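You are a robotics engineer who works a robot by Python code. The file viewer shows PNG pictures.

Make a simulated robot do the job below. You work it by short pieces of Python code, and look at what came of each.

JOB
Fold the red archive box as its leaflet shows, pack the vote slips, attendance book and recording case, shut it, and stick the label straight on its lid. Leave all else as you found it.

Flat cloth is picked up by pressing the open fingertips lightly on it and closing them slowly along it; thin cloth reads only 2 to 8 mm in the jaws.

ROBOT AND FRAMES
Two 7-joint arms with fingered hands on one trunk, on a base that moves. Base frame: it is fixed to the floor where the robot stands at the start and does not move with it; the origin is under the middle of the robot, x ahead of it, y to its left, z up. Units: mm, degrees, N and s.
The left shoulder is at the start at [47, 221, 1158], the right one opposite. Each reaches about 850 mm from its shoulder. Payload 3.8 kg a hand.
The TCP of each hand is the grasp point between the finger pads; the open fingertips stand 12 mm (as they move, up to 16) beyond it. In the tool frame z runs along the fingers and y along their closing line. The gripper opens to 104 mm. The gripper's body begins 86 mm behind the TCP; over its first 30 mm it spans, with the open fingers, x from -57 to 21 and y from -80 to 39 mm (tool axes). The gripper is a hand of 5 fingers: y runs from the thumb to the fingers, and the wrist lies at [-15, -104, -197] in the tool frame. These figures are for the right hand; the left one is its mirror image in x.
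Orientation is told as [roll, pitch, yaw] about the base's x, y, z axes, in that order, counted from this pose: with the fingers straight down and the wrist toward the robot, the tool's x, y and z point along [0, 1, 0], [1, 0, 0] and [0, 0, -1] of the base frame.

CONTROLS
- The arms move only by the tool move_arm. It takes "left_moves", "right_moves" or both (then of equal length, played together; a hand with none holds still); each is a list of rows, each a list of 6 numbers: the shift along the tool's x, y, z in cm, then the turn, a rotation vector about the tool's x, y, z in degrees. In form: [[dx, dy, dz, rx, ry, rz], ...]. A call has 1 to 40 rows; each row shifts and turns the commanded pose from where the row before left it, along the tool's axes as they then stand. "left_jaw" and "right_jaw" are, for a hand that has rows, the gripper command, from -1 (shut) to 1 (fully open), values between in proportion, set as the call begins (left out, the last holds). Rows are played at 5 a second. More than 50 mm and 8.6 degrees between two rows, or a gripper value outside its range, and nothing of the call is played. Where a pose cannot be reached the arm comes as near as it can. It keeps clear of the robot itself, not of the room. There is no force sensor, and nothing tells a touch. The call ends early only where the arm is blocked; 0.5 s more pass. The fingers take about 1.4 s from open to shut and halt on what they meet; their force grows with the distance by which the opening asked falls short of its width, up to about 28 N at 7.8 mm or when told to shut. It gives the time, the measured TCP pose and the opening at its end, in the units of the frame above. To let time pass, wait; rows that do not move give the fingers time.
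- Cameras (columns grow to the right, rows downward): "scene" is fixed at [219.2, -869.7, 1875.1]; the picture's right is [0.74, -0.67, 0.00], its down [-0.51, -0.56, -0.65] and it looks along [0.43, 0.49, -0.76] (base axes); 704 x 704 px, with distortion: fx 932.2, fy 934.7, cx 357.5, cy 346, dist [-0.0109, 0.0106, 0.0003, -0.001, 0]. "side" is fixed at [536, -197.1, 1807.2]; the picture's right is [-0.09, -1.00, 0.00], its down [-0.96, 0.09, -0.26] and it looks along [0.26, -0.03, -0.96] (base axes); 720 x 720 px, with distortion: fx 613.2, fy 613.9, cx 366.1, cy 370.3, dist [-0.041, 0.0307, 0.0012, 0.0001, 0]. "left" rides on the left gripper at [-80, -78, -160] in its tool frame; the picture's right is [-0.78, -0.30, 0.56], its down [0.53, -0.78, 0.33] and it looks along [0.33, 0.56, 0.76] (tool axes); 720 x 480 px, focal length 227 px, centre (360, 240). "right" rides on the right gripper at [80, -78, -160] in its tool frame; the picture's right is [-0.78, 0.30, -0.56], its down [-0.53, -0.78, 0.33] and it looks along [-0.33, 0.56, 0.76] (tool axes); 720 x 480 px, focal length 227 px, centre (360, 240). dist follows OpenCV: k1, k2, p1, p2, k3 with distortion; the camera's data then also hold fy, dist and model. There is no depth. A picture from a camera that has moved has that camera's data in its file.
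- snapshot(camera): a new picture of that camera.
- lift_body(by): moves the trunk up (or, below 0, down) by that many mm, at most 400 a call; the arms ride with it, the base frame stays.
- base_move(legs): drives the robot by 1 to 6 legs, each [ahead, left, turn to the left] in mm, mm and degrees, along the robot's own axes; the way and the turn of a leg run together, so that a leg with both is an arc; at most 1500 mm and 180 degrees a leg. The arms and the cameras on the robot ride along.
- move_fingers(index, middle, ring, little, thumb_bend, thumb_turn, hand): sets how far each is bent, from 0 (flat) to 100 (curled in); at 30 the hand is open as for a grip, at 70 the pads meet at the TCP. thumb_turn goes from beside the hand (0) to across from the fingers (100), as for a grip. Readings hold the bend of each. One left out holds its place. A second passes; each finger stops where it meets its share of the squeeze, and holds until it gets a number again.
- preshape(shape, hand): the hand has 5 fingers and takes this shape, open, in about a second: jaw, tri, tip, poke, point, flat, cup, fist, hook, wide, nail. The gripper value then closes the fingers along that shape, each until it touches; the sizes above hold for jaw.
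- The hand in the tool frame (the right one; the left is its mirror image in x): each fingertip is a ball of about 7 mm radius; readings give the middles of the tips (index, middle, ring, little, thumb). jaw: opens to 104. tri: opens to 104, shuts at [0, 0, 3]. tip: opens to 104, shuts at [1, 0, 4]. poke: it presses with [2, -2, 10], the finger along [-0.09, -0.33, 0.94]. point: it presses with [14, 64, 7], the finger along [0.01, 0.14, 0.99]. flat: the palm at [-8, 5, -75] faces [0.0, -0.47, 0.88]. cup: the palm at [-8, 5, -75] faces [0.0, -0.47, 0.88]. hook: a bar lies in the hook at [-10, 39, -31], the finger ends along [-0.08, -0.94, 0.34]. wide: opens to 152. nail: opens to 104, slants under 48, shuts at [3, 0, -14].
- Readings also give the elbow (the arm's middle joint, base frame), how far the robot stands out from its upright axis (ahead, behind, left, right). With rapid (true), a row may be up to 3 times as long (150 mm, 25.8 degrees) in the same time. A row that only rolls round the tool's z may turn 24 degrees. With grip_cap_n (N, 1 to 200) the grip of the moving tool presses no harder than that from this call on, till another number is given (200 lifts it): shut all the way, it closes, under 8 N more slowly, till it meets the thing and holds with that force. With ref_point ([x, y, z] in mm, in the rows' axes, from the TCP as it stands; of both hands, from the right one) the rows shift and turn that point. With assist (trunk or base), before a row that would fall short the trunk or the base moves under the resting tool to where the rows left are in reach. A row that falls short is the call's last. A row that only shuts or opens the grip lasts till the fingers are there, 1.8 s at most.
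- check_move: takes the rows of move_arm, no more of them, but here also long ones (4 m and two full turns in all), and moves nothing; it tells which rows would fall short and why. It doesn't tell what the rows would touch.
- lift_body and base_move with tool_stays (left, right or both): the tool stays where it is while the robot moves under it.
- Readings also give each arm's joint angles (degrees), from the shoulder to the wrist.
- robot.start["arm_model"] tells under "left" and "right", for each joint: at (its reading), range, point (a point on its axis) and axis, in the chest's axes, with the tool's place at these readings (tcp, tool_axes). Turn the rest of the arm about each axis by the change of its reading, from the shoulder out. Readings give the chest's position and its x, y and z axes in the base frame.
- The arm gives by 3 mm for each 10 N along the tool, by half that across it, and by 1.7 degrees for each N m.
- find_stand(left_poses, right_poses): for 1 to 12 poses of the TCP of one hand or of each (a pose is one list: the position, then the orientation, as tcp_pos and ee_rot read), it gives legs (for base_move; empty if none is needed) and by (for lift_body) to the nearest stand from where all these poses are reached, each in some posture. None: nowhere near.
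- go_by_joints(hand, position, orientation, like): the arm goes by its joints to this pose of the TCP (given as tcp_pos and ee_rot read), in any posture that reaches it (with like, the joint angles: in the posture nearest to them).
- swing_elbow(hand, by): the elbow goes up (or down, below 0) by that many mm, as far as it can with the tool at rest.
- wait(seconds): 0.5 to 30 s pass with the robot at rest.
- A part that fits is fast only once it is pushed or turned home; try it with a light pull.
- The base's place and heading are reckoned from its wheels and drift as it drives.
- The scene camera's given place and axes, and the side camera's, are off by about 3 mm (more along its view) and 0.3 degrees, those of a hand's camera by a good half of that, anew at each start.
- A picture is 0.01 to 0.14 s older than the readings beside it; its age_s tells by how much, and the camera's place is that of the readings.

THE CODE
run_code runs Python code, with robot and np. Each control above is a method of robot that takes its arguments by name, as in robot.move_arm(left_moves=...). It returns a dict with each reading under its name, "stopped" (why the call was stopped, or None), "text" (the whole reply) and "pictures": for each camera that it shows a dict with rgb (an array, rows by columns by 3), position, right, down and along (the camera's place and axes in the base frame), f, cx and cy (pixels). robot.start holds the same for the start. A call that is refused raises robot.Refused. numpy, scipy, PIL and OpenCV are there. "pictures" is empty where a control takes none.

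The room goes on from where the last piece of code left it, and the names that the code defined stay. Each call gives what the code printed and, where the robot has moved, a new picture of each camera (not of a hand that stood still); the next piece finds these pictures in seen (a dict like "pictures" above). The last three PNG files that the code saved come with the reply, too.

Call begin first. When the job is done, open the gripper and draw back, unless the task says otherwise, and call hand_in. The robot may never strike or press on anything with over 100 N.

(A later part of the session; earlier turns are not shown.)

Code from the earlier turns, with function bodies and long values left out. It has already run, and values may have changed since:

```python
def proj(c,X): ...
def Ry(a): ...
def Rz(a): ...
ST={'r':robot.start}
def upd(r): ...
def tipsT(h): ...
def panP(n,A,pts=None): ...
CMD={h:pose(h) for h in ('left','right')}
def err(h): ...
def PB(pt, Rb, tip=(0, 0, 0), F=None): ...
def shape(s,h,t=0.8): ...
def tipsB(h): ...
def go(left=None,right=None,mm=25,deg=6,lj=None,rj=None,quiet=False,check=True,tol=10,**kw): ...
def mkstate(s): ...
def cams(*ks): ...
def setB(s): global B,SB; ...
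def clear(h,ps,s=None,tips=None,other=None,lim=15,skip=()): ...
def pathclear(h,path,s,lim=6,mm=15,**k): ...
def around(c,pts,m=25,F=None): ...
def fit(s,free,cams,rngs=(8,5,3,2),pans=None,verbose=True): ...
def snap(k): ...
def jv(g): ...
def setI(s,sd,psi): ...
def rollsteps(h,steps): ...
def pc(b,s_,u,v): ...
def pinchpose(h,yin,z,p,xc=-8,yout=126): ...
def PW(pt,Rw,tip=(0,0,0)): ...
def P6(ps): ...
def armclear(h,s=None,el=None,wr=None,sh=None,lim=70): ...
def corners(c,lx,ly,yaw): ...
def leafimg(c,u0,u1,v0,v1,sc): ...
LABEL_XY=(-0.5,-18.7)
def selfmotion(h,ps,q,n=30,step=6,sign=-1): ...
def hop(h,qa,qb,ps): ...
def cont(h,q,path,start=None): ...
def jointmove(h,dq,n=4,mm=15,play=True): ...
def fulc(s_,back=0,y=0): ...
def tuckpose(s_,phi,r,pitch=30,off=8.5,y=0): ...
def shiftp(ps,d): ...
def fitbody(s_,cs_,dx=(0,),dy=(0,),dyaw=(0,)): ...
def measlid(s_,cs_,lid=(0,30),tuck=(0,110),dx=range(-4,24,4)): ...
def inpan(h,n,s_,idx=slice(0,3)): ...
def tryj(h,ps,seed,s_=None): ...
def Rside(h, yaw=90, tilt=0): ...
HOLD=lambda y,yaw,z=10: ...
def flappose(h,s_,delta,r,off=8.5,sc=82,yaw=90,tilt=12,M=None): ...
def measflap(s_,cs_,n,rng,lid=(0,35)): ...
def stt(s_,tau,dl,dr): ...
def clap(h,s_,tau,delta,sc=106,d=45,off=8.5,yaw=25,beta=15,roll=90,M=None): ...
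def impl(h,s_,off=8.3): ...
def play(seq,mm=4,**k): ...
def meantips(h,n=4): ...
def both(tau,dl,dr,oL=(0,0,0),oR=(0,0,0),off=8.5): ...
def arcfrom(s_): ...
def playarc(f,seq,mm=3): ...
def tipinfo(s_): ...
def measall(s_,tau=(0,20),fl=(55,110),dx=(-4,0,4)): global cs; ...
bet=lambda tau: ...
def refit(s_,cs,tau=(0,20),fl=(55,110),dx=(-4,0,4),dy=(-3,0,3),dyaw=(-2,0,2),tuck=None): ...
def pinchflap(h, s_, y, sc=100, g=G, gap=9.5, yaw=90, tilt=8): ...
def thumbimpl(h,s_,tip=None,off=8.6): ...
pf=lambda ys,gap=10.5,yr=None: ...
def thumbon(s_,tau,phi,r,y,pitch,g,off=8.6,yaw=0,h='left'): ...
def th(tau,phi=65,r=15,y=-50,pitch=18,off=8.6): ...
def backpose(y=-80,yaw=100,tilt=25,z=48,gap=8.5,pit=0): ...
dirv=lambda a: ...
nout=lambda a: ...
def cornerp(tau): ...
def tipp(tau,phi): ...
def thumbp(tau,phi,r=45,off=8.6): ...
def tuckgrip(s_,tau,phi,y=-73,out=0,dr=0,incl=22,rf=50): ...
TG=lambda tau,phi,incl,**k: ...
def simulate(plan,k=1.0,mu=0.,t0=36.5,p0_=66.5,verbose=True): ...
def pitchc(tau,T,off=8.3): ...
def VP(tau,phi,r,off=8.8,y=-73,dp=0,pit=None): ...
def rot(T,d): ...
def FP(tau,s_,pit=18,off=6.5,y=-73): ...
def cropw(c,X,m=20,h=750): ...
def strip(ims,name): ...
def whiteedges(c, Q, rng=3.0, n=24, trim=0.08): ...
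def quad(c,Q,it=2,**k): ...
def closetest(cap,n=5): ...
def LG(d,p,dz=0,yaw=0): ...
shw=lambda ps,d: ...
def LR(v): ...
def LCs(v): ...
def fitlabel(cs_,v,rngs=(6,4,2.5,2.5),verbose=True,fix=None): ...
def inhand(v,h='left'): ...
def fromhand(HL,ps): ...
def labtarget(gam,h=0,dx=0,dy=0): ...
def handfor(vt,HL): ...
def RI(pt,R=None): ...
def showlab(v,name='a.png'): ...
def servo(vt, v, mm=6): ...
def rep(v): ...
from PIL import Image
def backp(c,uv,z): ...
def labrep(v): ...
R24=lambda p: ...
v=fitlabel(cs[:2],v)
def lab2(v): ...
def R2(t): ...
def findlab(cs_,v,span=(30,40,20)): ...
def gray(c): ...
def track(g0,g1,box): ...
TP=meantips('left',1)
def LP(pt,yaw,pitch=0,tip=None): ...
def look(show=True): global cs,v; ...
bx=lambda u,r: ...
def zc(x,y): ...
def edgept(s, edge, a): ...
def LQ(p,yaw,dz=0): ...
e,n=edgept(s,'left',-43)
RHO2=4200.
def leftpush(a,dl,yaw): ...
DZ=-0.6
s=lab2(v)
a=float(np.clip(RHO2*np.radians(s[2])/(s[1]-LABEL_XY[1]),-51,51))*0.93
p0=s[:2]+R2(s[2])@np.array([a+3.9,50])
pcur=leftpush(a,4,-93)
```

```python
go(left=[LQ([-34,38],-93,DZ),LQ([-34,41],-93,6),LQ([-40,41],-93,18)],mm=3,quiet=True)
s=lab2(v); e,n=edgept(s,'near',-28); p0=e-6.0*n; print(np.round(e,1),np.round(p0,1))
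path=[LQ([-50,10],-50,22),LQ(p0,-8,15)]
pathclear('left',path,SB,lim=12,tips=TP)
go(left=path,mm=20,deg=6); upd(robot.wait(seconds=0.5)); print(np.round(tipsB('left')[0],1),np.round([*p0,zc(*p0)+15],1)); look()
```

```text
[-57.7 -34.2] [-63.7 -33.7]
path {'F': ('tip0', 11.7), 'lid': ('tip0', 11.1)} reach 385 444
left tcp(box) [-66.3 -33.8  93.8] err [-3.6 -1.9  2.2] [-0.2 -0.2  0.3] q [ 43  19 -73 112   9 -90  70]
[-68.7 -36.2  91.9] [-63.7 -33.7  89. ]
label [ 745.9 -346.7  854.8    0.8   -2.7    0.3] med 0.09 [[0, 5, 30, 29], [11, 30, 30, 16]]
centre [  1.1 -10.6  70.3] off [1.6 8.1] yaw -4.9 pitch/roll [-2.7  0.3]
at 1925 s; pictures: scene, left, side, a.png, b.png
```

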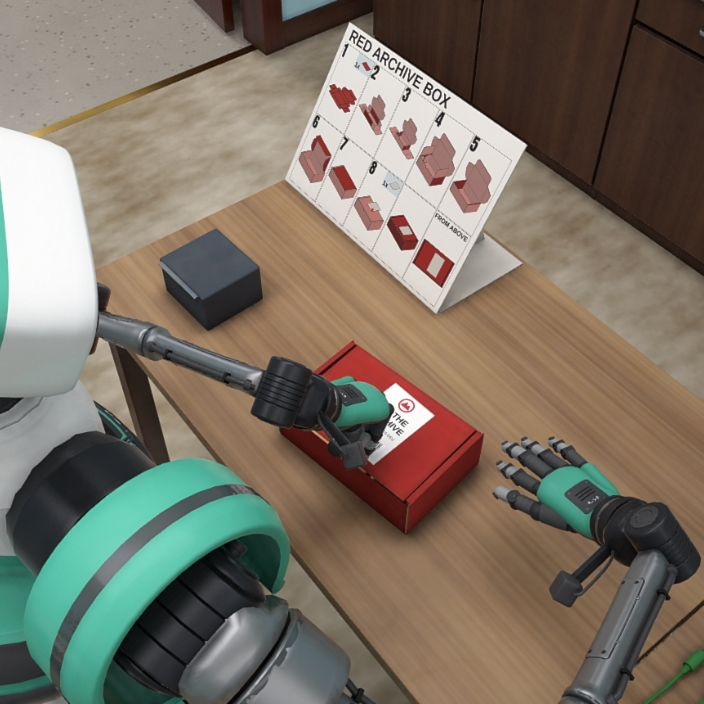

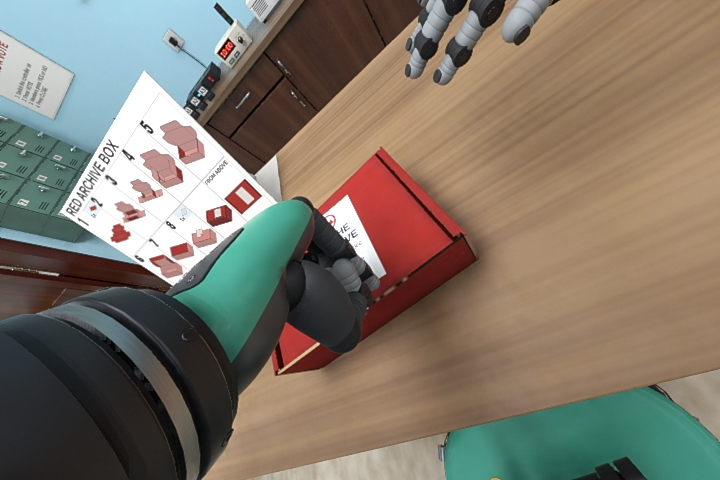

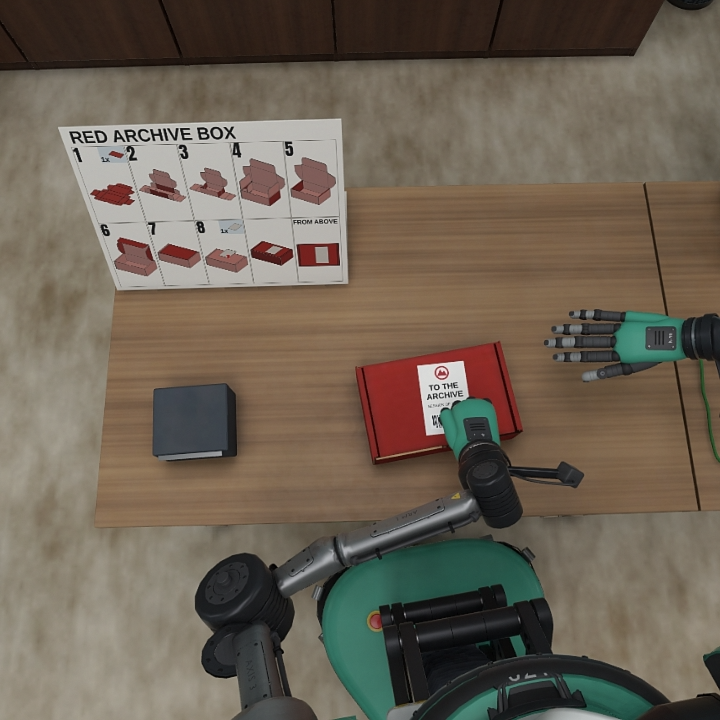

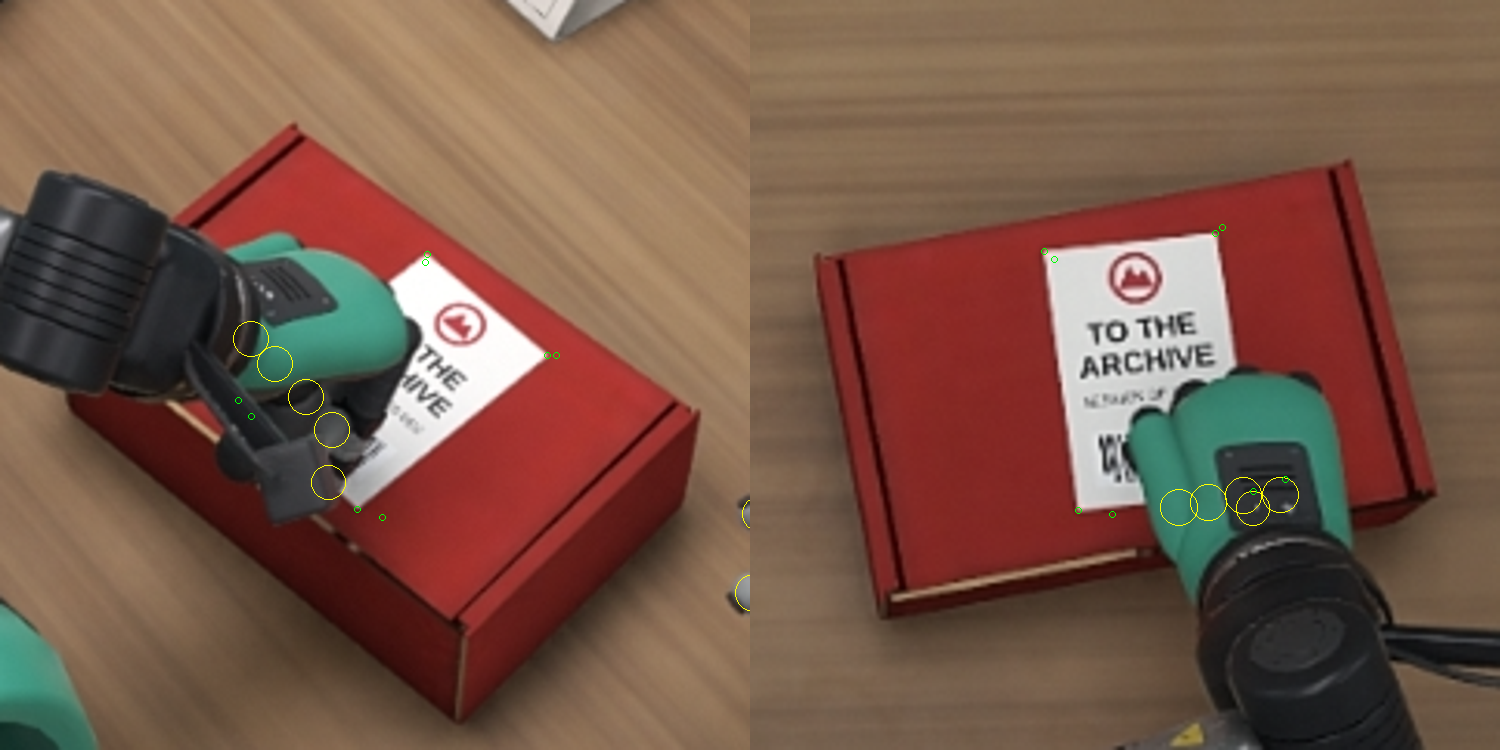

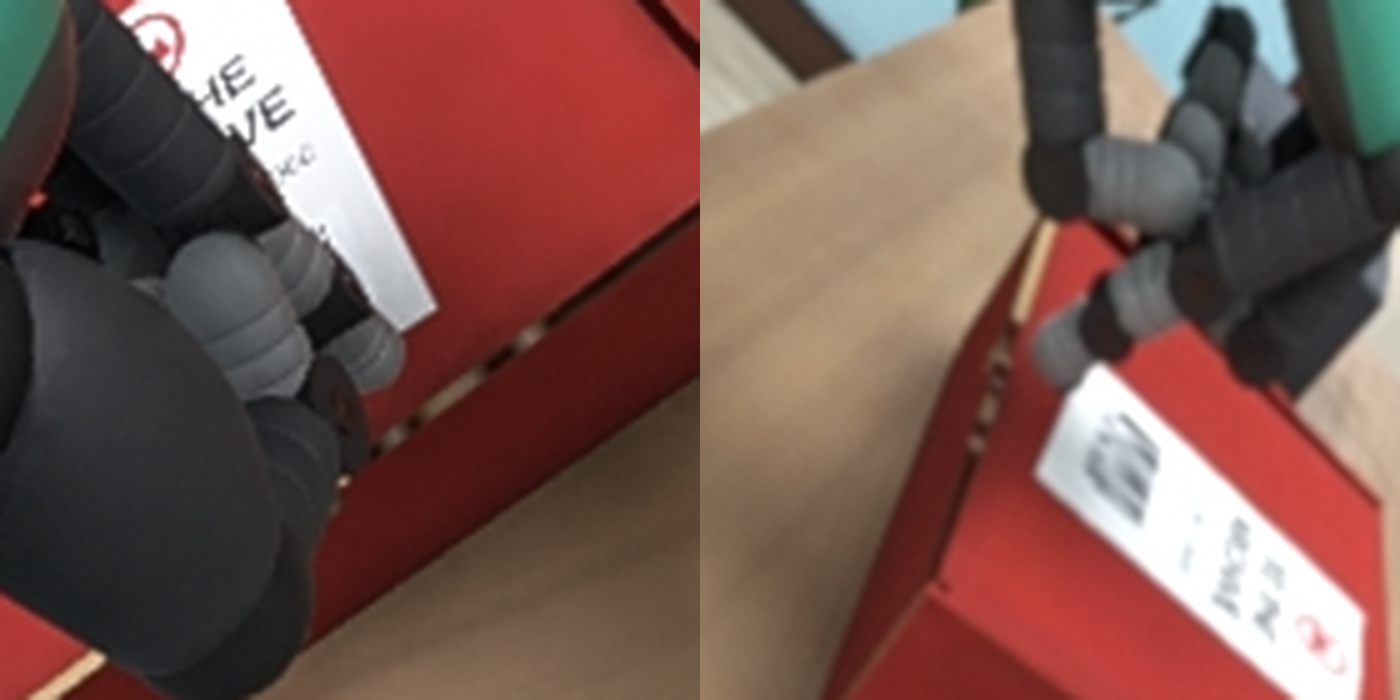

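```python
p0=np.array([-61.8,-31.5])
for dz in (4,0,-1.5):
    go(left=LQ(p0,-8,dz),mm=4,quiet=True); upd(robot.wait(seconds=0.5)); print(dz,round(zc(*p0)+dz,1),np.round(tipsB('left')[0],1))
look()
```

```text
4 78.1 [-67.  -34.   80.8]
0 74.1 [-66.1 -34.6  76.8]
-1.5 72.6 [-66.2 -34.   75.5]
label [ 745.9 -346.7  854.9    0.8   -2.6    0.5] med 0.1 [[0, 8, 30, 25], [6, 30, 30, 16]]
centre [  1.1 -10.6  70.4] off [1.6 8.1] yaw -4.9 pitch/roll [-2.6  0.5]
at 1928 s; pictures: scene, left, side, a.png, b.png
```

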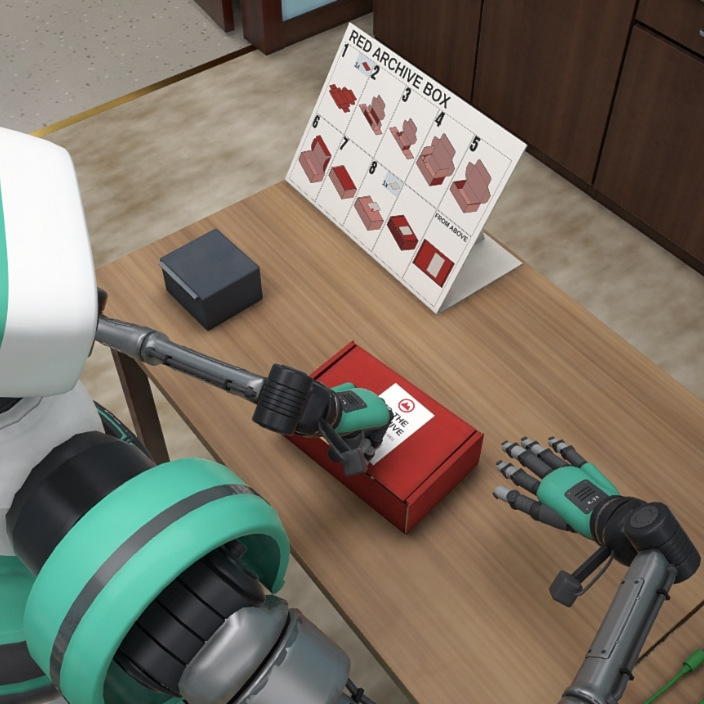

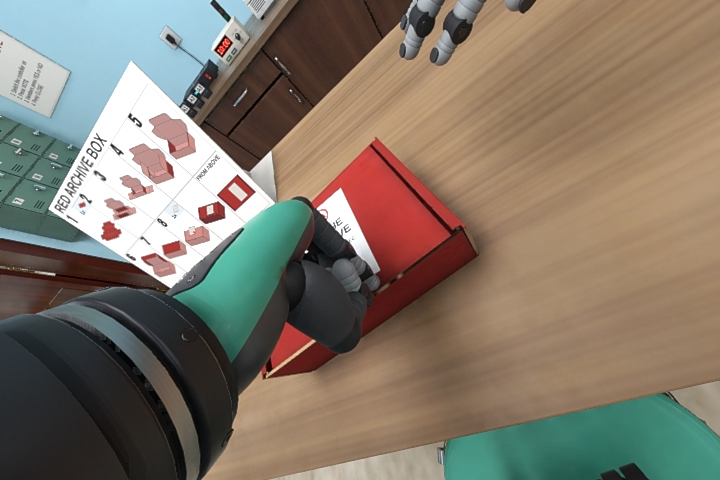

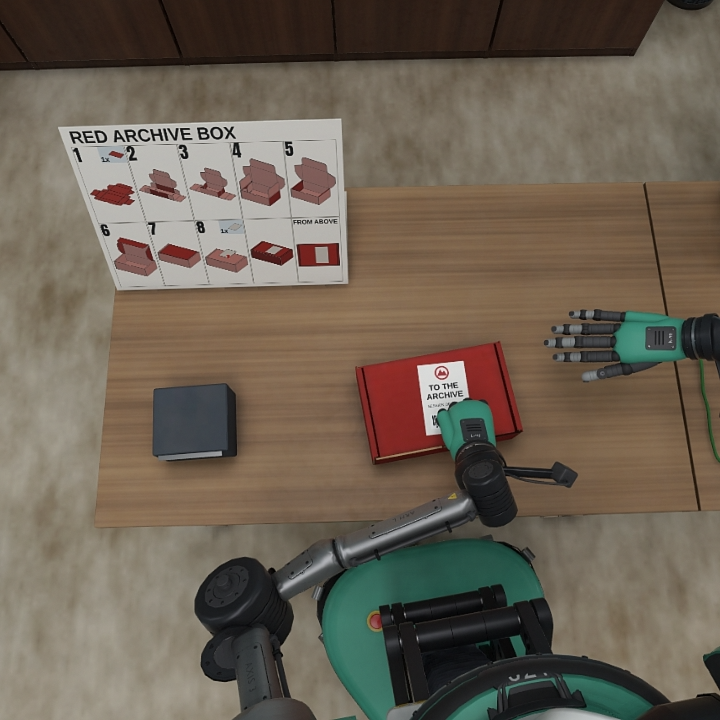

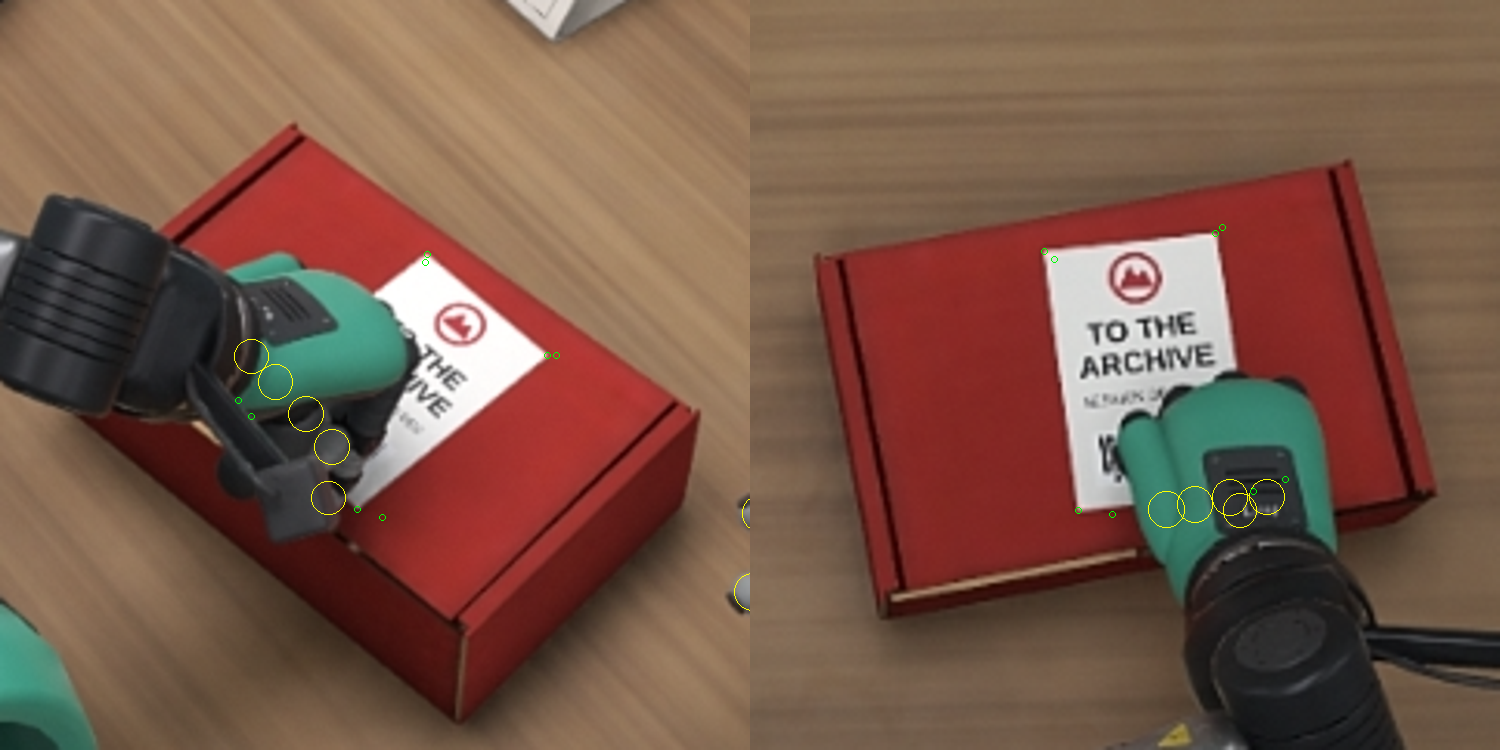

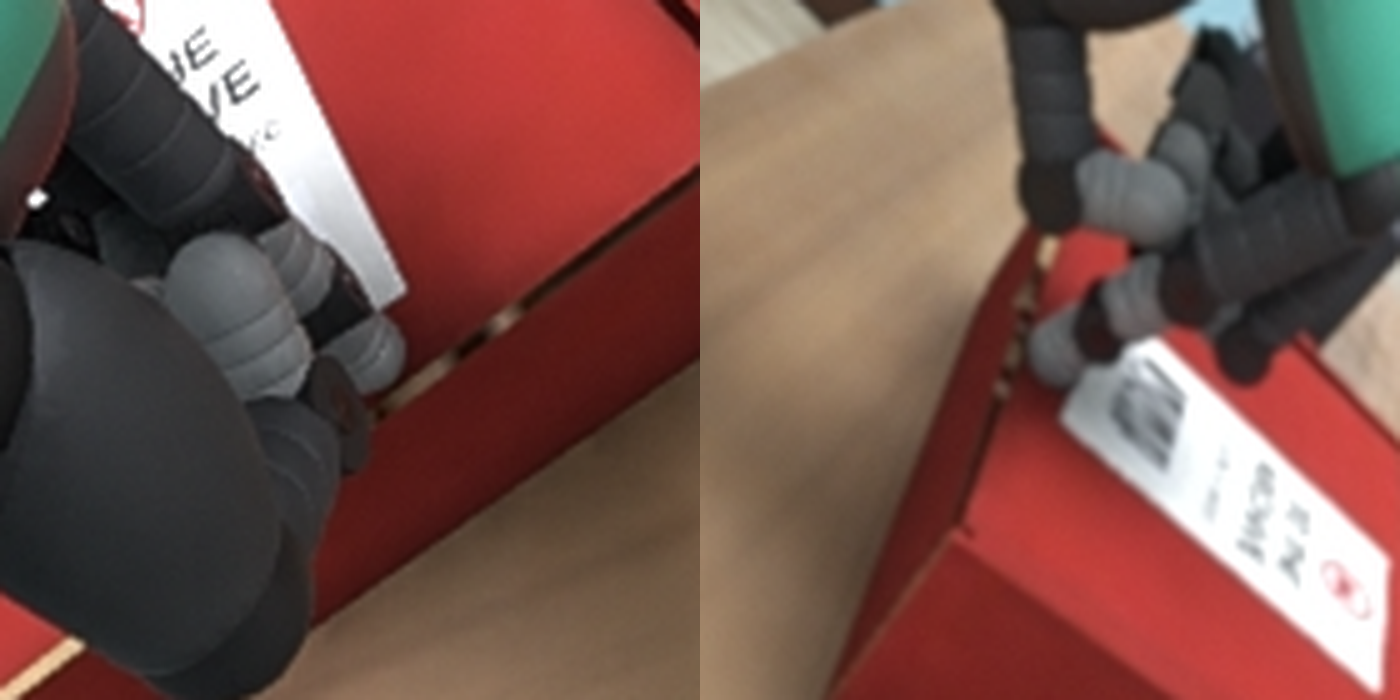

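```python
DZ=-3.1
go(left=LQ(p0,-8,DZ),mm=3,quiet=True); upd(robot.wait(seconds=0.5)); print(np.round(tipsB('left')[0],1))
for d in (4,7):
    p=p0+d*np.array([1,-.08]); go(left=LQ(p,-8,DZ),mm=2,quiet=True); upd(robot.wait(seconds=0.5)); print(np.round(p,1),np.round(tipsB('left')[0],1),np.round(tipsT('left')[0],1)); look()
```

```text
[-66.4 -33.6  75.2]
[-57.8 -31.8] [-63.8 -34.4  74.5] [-2.3 -1.2  2.9]
label [ 745.9 -346.7  854.8    0.8   -2.7    0.4] med 0.1 [[0, 7, 30, 25], [6, 30, 30, 15]]
centre [  1.1 -10.6  70.3] off [1.6 8.1] yaw -4.9 pitch/roll [-2.7  0.4]
[-54.8 -32.1] [-58.8 -33.4  74.8] [-1.7  1.3  3.2]
label [ 748.1 -345.9  854.8    1.6   -2.7    0.4] med 0.1 [[0, 7, 30, 25], [6, 30, 30, 15]]
centre [  3.4 -10.   70.3] off [3.9 8.7] yaw -4.1 pitch/roll [-2.7  0.4]
at 1932 s; pictures: scene, left, side, a.png, b.png
```

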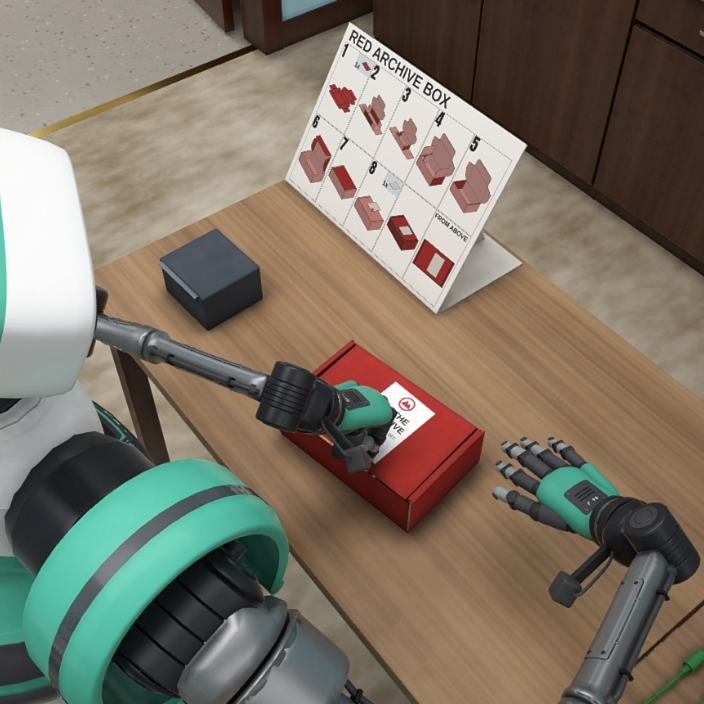

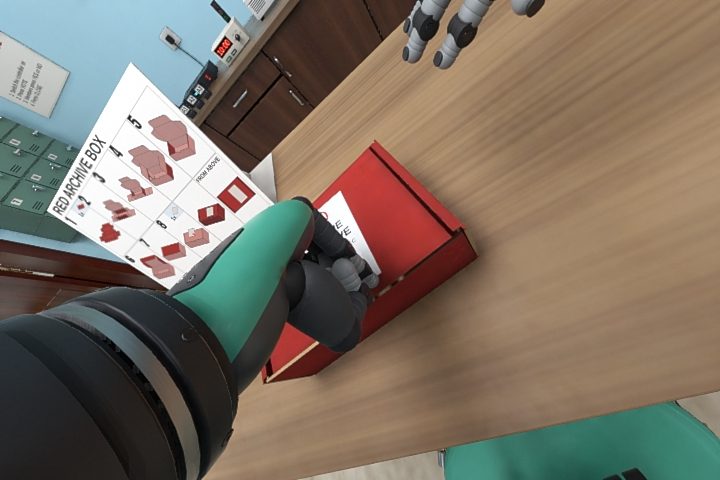

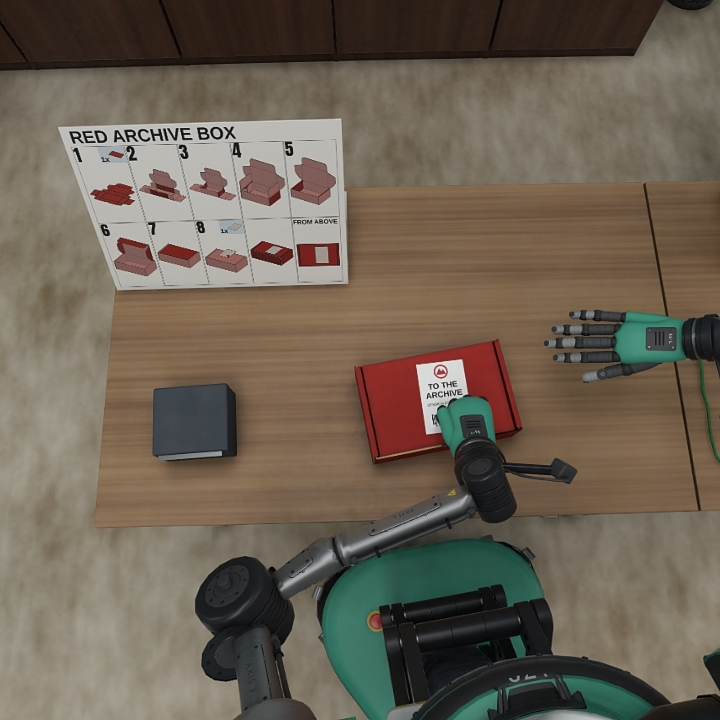

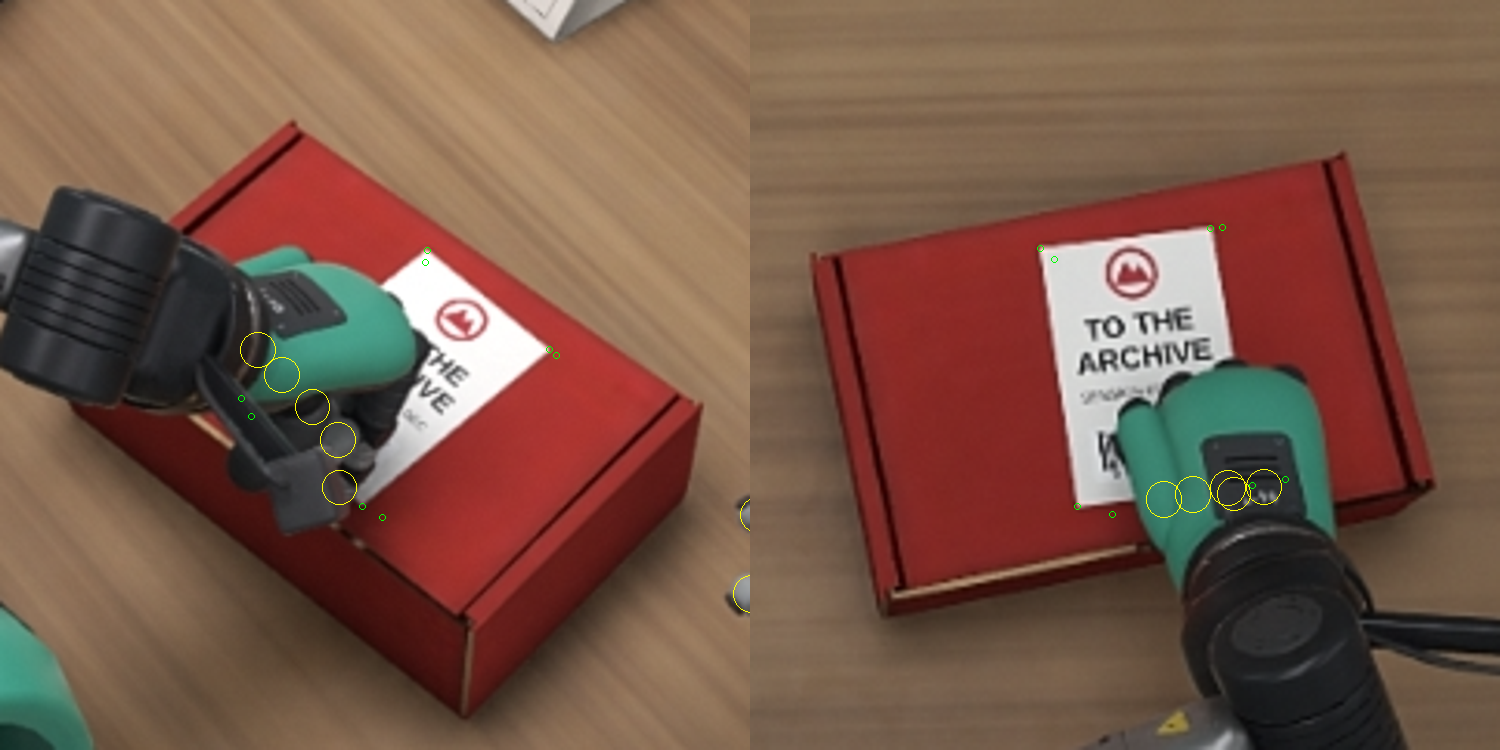

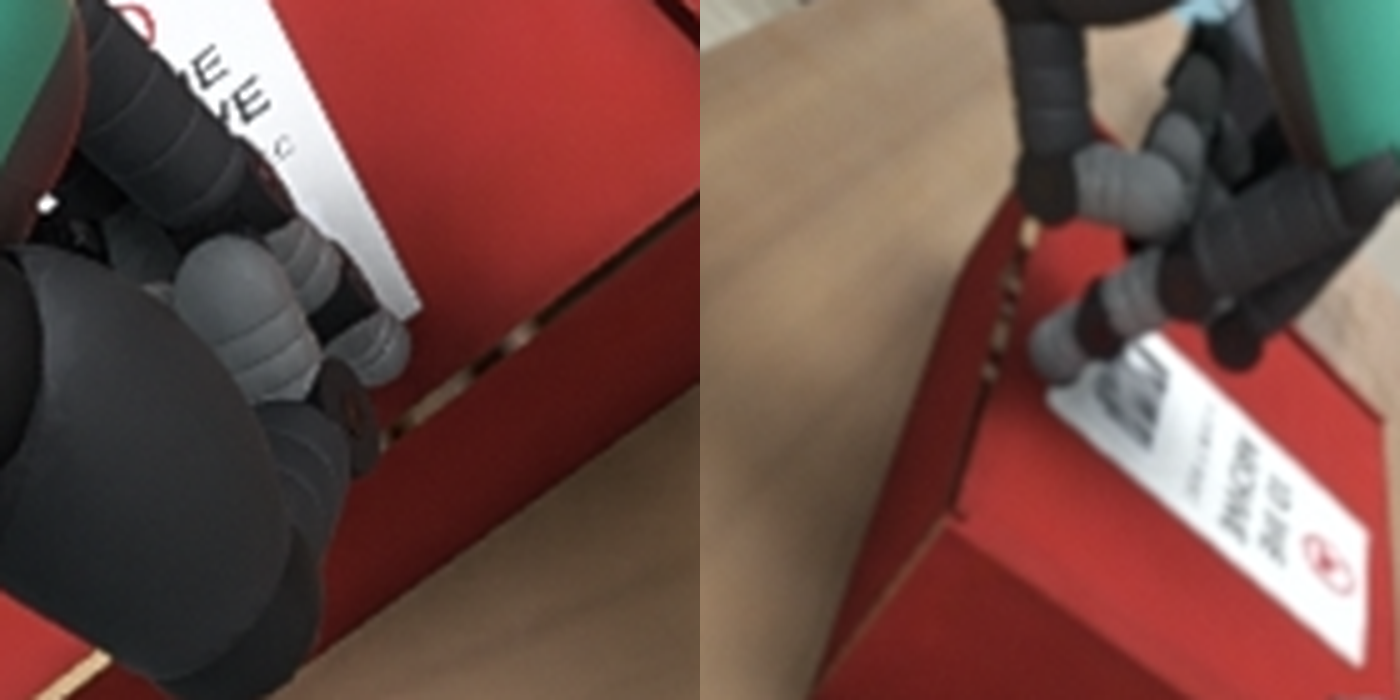

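```python
go(left=[LQ(p0+[3,0],-8,DZ),LQ(p0+[3,0],-8,10),LQ([-50,-20],-10,40)],mm=4,quiet=True)
path=[LP([-30,90,150],-30,15),LP([-20,200,160],-45,25)]
pathclear('left',path,SB,lim=25,tips=TP)
go(left=path,mm=20); upd(robot.wait(seconds=0.5))
cs=cams(); SBold=dict(SB)
S2=fit(dict(SB,x=SB['x']+2,yaw=SB['yaw']+0.8,lid=92),['x','y','yaw','lid'],cs[:2],rngs=(3,2,1.5))
print({k:round(float(S2[k]),2) for k in ('x','y','yaw','lid')})
v=findlab(cs[:2],v); print('rel yaw',v[3]-S2['yaw'],'centre',np.round(mkstate(S2)[0].l(v[:3]),1))
ims=[]
for c in cs[:2]:
    _,b=around(c,panP('lid',S2),25,mkstate(S2)[0]); ims.append(Image.fromarray(c['rgb']).crop(b).resize((int((b[2]-b[0])*4.5),int((b[3]-b[1])*4.5)),Image.LANCZOS))
strip(ims,'a.png')
```

```text
path {} reach 314 378
left tcp(box) [-21.7 200.7 166.5] err [-2.7 -0.9  3.8] [-0.4 -0.   0.6] q [ 49  84 -74 126  61  -8  10]
{'x': 748.5, 'y': -335.1, 'yaw': 7.1, 'lid': 91.3} med 0.56 n 564
{'x': 748.46, 'y': -335.07, 'yaw': 7.13, 'lid': 91.3}
label [ 750.6 -345.5  855.6    2.3   -2.1    0.9] med 0.1 [[30, 30, 30, 30], [30, 30, 30, 30]]
rel yaw -4.7861340658091205 centre [  0.8 -10.7  71.1]
at 1939 s; pictures: scene, left, side
```

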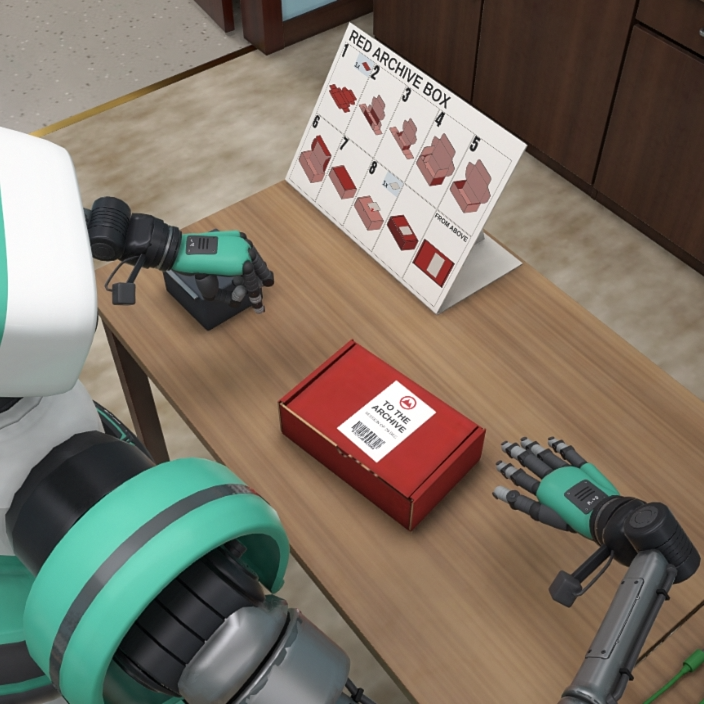

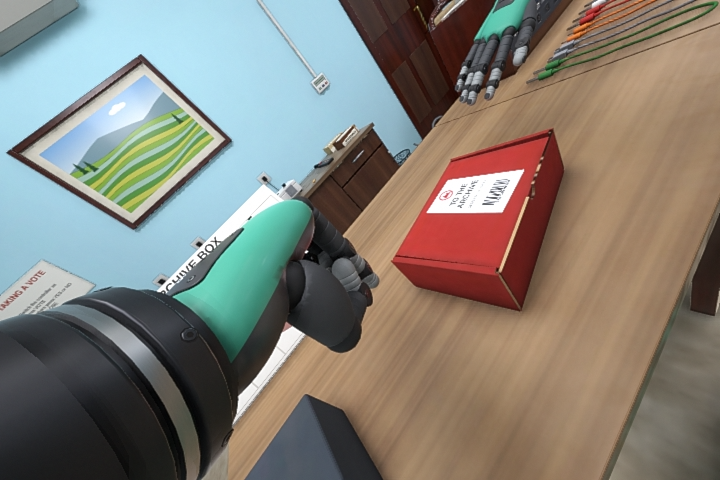

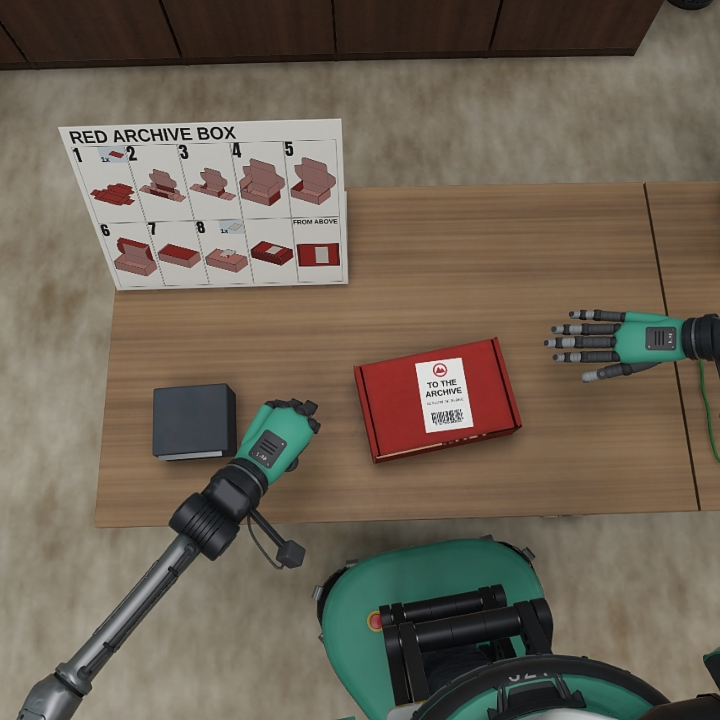

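```python
setB(dict(SB,x=S2['x'],y=S2['y'],yaw=S2['yaw'],lid=91.5))
go(right=RI([0,-190,135]),mm=15,quiet=True,grip_cap_n=8)
shape('poke','right',1.0); TPR=meantips('right',1); print(np.round(TPR[0],1))
RW=lambda p,pitch=35,yaw=75: PB(p,Rz(yaw)@Ry(-pitch),TPR[0])
path=[RW([-30,-175,110]),RW([-42,-145,60]),RW([-42,-128,55])]
pathclear('right',path,SB,lim=15,tips=TPR)
print(clear('right',RW([-42,-125,55]),SB,lim=25,tips=TPR,other=LQ([-38,38],-95,0)))
go(right=path,mm=15,deg=5); upd(robot.wait(seconds=0.5)); print(np.round(tipsB('right')[0],1))
look()
```

```text
[ 3.2 -0.1  2.9]
path {'eFR': ('f0', -3.6), 'SR': ('f0', -6.3), 'rR': ('f0', -2.7), 'lid': ('f0', 4.1), 'dR': ('f0', 3.9), 'IR': ('f0', -1.0)} reach 483 499
{'F': ('f0', 24.9), 'lid': ('f0', 1.2), 'eFR': ('f0', -6.6), 'dR': ('f0', 0.9), 'SR': ('f0', -8.3), 'rR': ('f0', -2.7), 'IR': ('f0', -3.3)}
right tcp(box) [ -39.5 -130.6   57.2] err [-0.2 -0.3 -0.2] [-0.  -0.2 -0. ] q [ 14  43 -26  85 120 -61 -93]
[ -42.1 -128.1   54.4]
label [ 750.6 -345.5  855.6    2.3   -2.1    0.9] med 0.1 [[30, 30, 30, 30], [30, 30, 30, 30]]
centre [  0.8 -10.6  71.1] off [1.3 8.1] yaw -4.8 pitch/roll [-2.1  0.9]
at 1946 s; pictures: scene, right, side, a.png, b.png
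```

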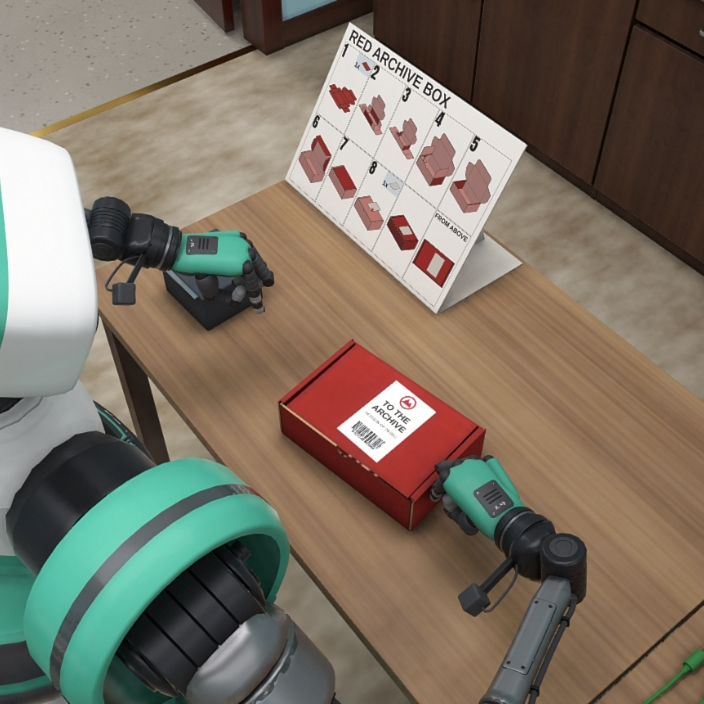

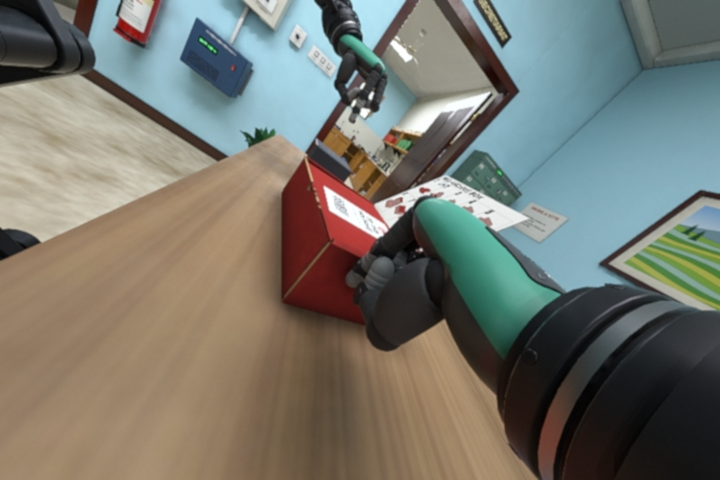

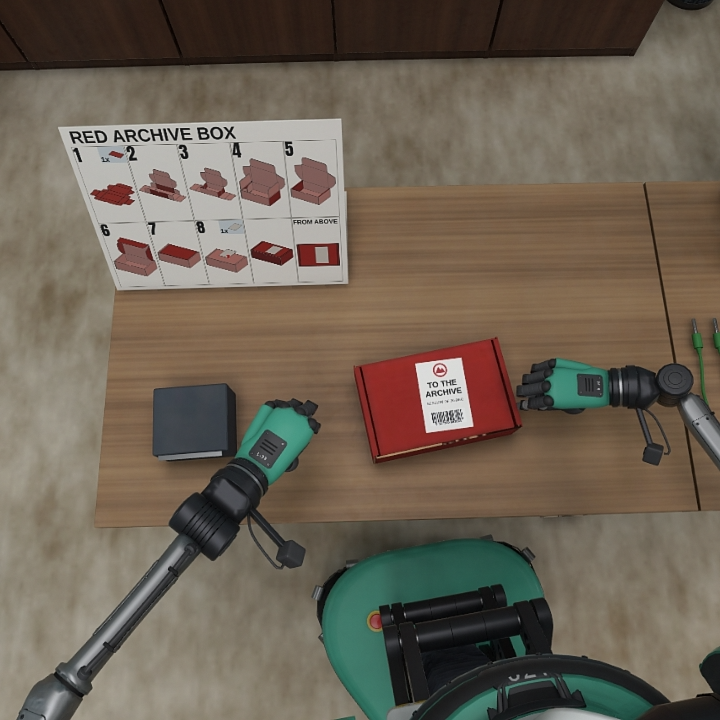

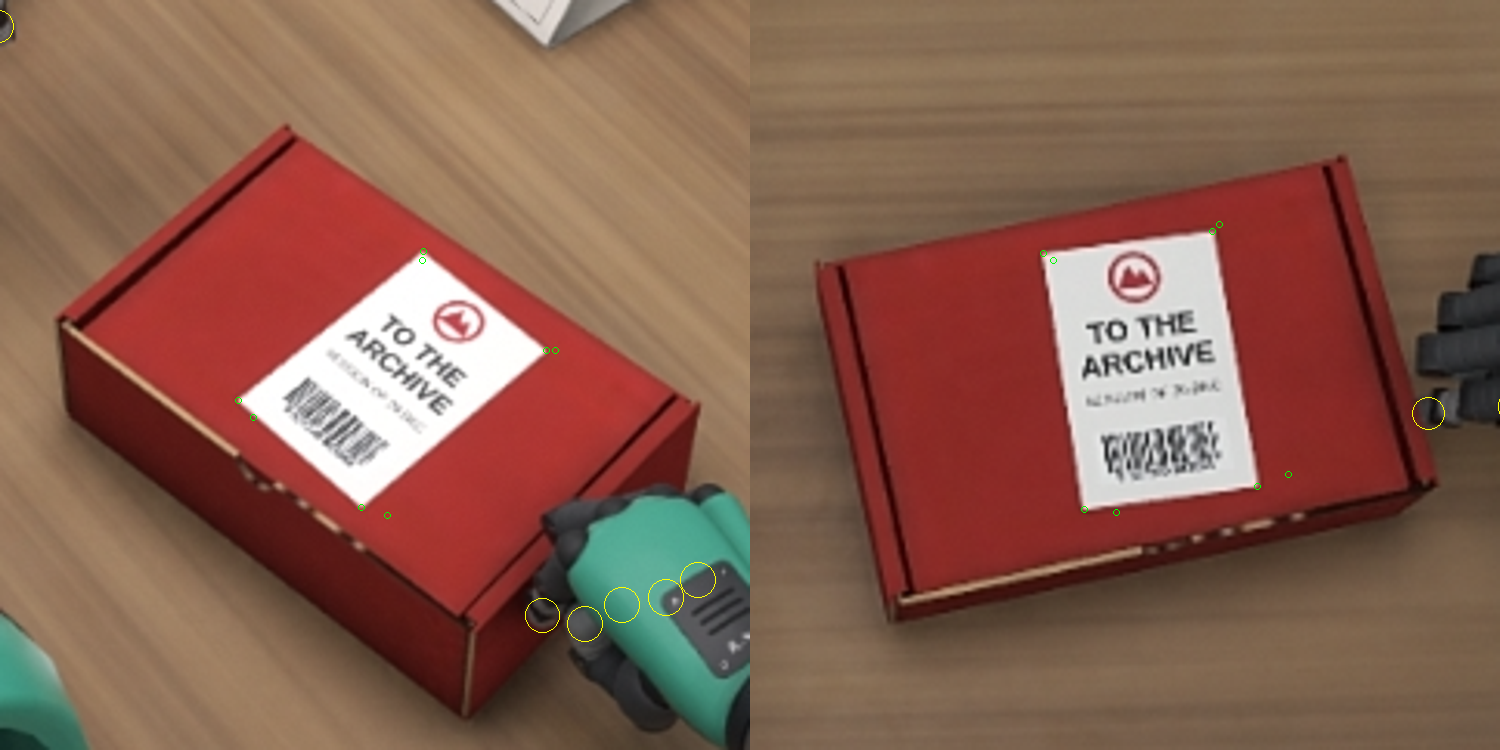

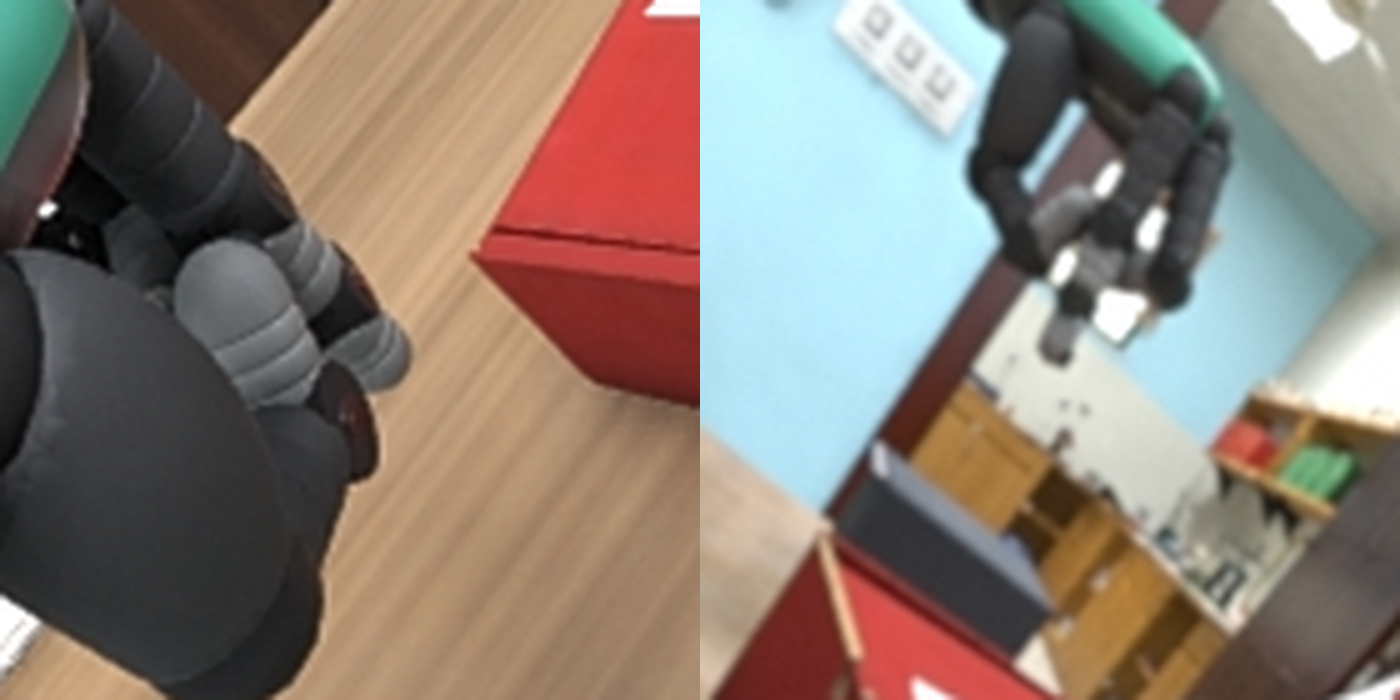

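```python
go(right=RW([-42,-126,55]),mm=2,quiet=True)
s=lab2(v); p0=s[:2]+R2(s[2])@np.array([-40,52.]); print(np.round(p0,1))
path=[LP([-20,130,150],-60,10),LQ(p0,-95,25),LQ(p0,-95,6)]
pathclear('left',path,SB,lim=10,tips=TP)
go(left=path[:2],mm=20); go(left=path[2],mm=6,quiet=True); upd(robot.wait(seconds=0.5))
cS=snap('scene'); gs0=gray(cS); uh=proj(cS,[CMD['left'][0]+CMD['left'][1]@[0,-20,-110]])[0]
for dz in (2,0,-1,-2,-3):
    go(left=LQ(p0,-95,dz),mm=3,quiet=True); upd(robot.wait(seconds=0.5))
    print(dz,round(zc(*p0)+dz,1),np.round(tipsB('left')[0],1),'S hand',np.round(track(gs0,gray(snap('scene')),bx(uh,14)),2))
look()
```

```text
[-34.7  44.5]
path {'lid': ('tip0', 3.9)} reach 347 466
left tcp(box) [-36.   42.9 104.4] err [-3.2 -0.8  1.5] [0.1 0.2 0.6] q [ 67  40 -82  97  94 -54 -44]
2 77.3 [-37.6  43.1  77.5] S hand [0.3 2.6]
0 75.3 [-38.6  42.8  76.1] S hand [-0.3  3.5]
-1 74.3 [-38.7  43.8  76.6] S hand [-0.   3.6]
-2 73.3 [-39.5  44.3  76.3] S hand [0.1 3.7]
-3 72.3 [-37.3  41.2  75.8] S hand [0.2 3.8]
label [ 750.4 -344.3  855.8    2.2   -2.1    0.8] med 0.1 [[30, 15, 30, 30], [20, 3, 30, 30]]
centre [ 0.7 -9.4 71.3] off [1.2 9.3] yaw -4.9 pitch/roll [-2.1  0.8]
at 1956 s; pictures: scene, left, side, a.png, b.png
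```

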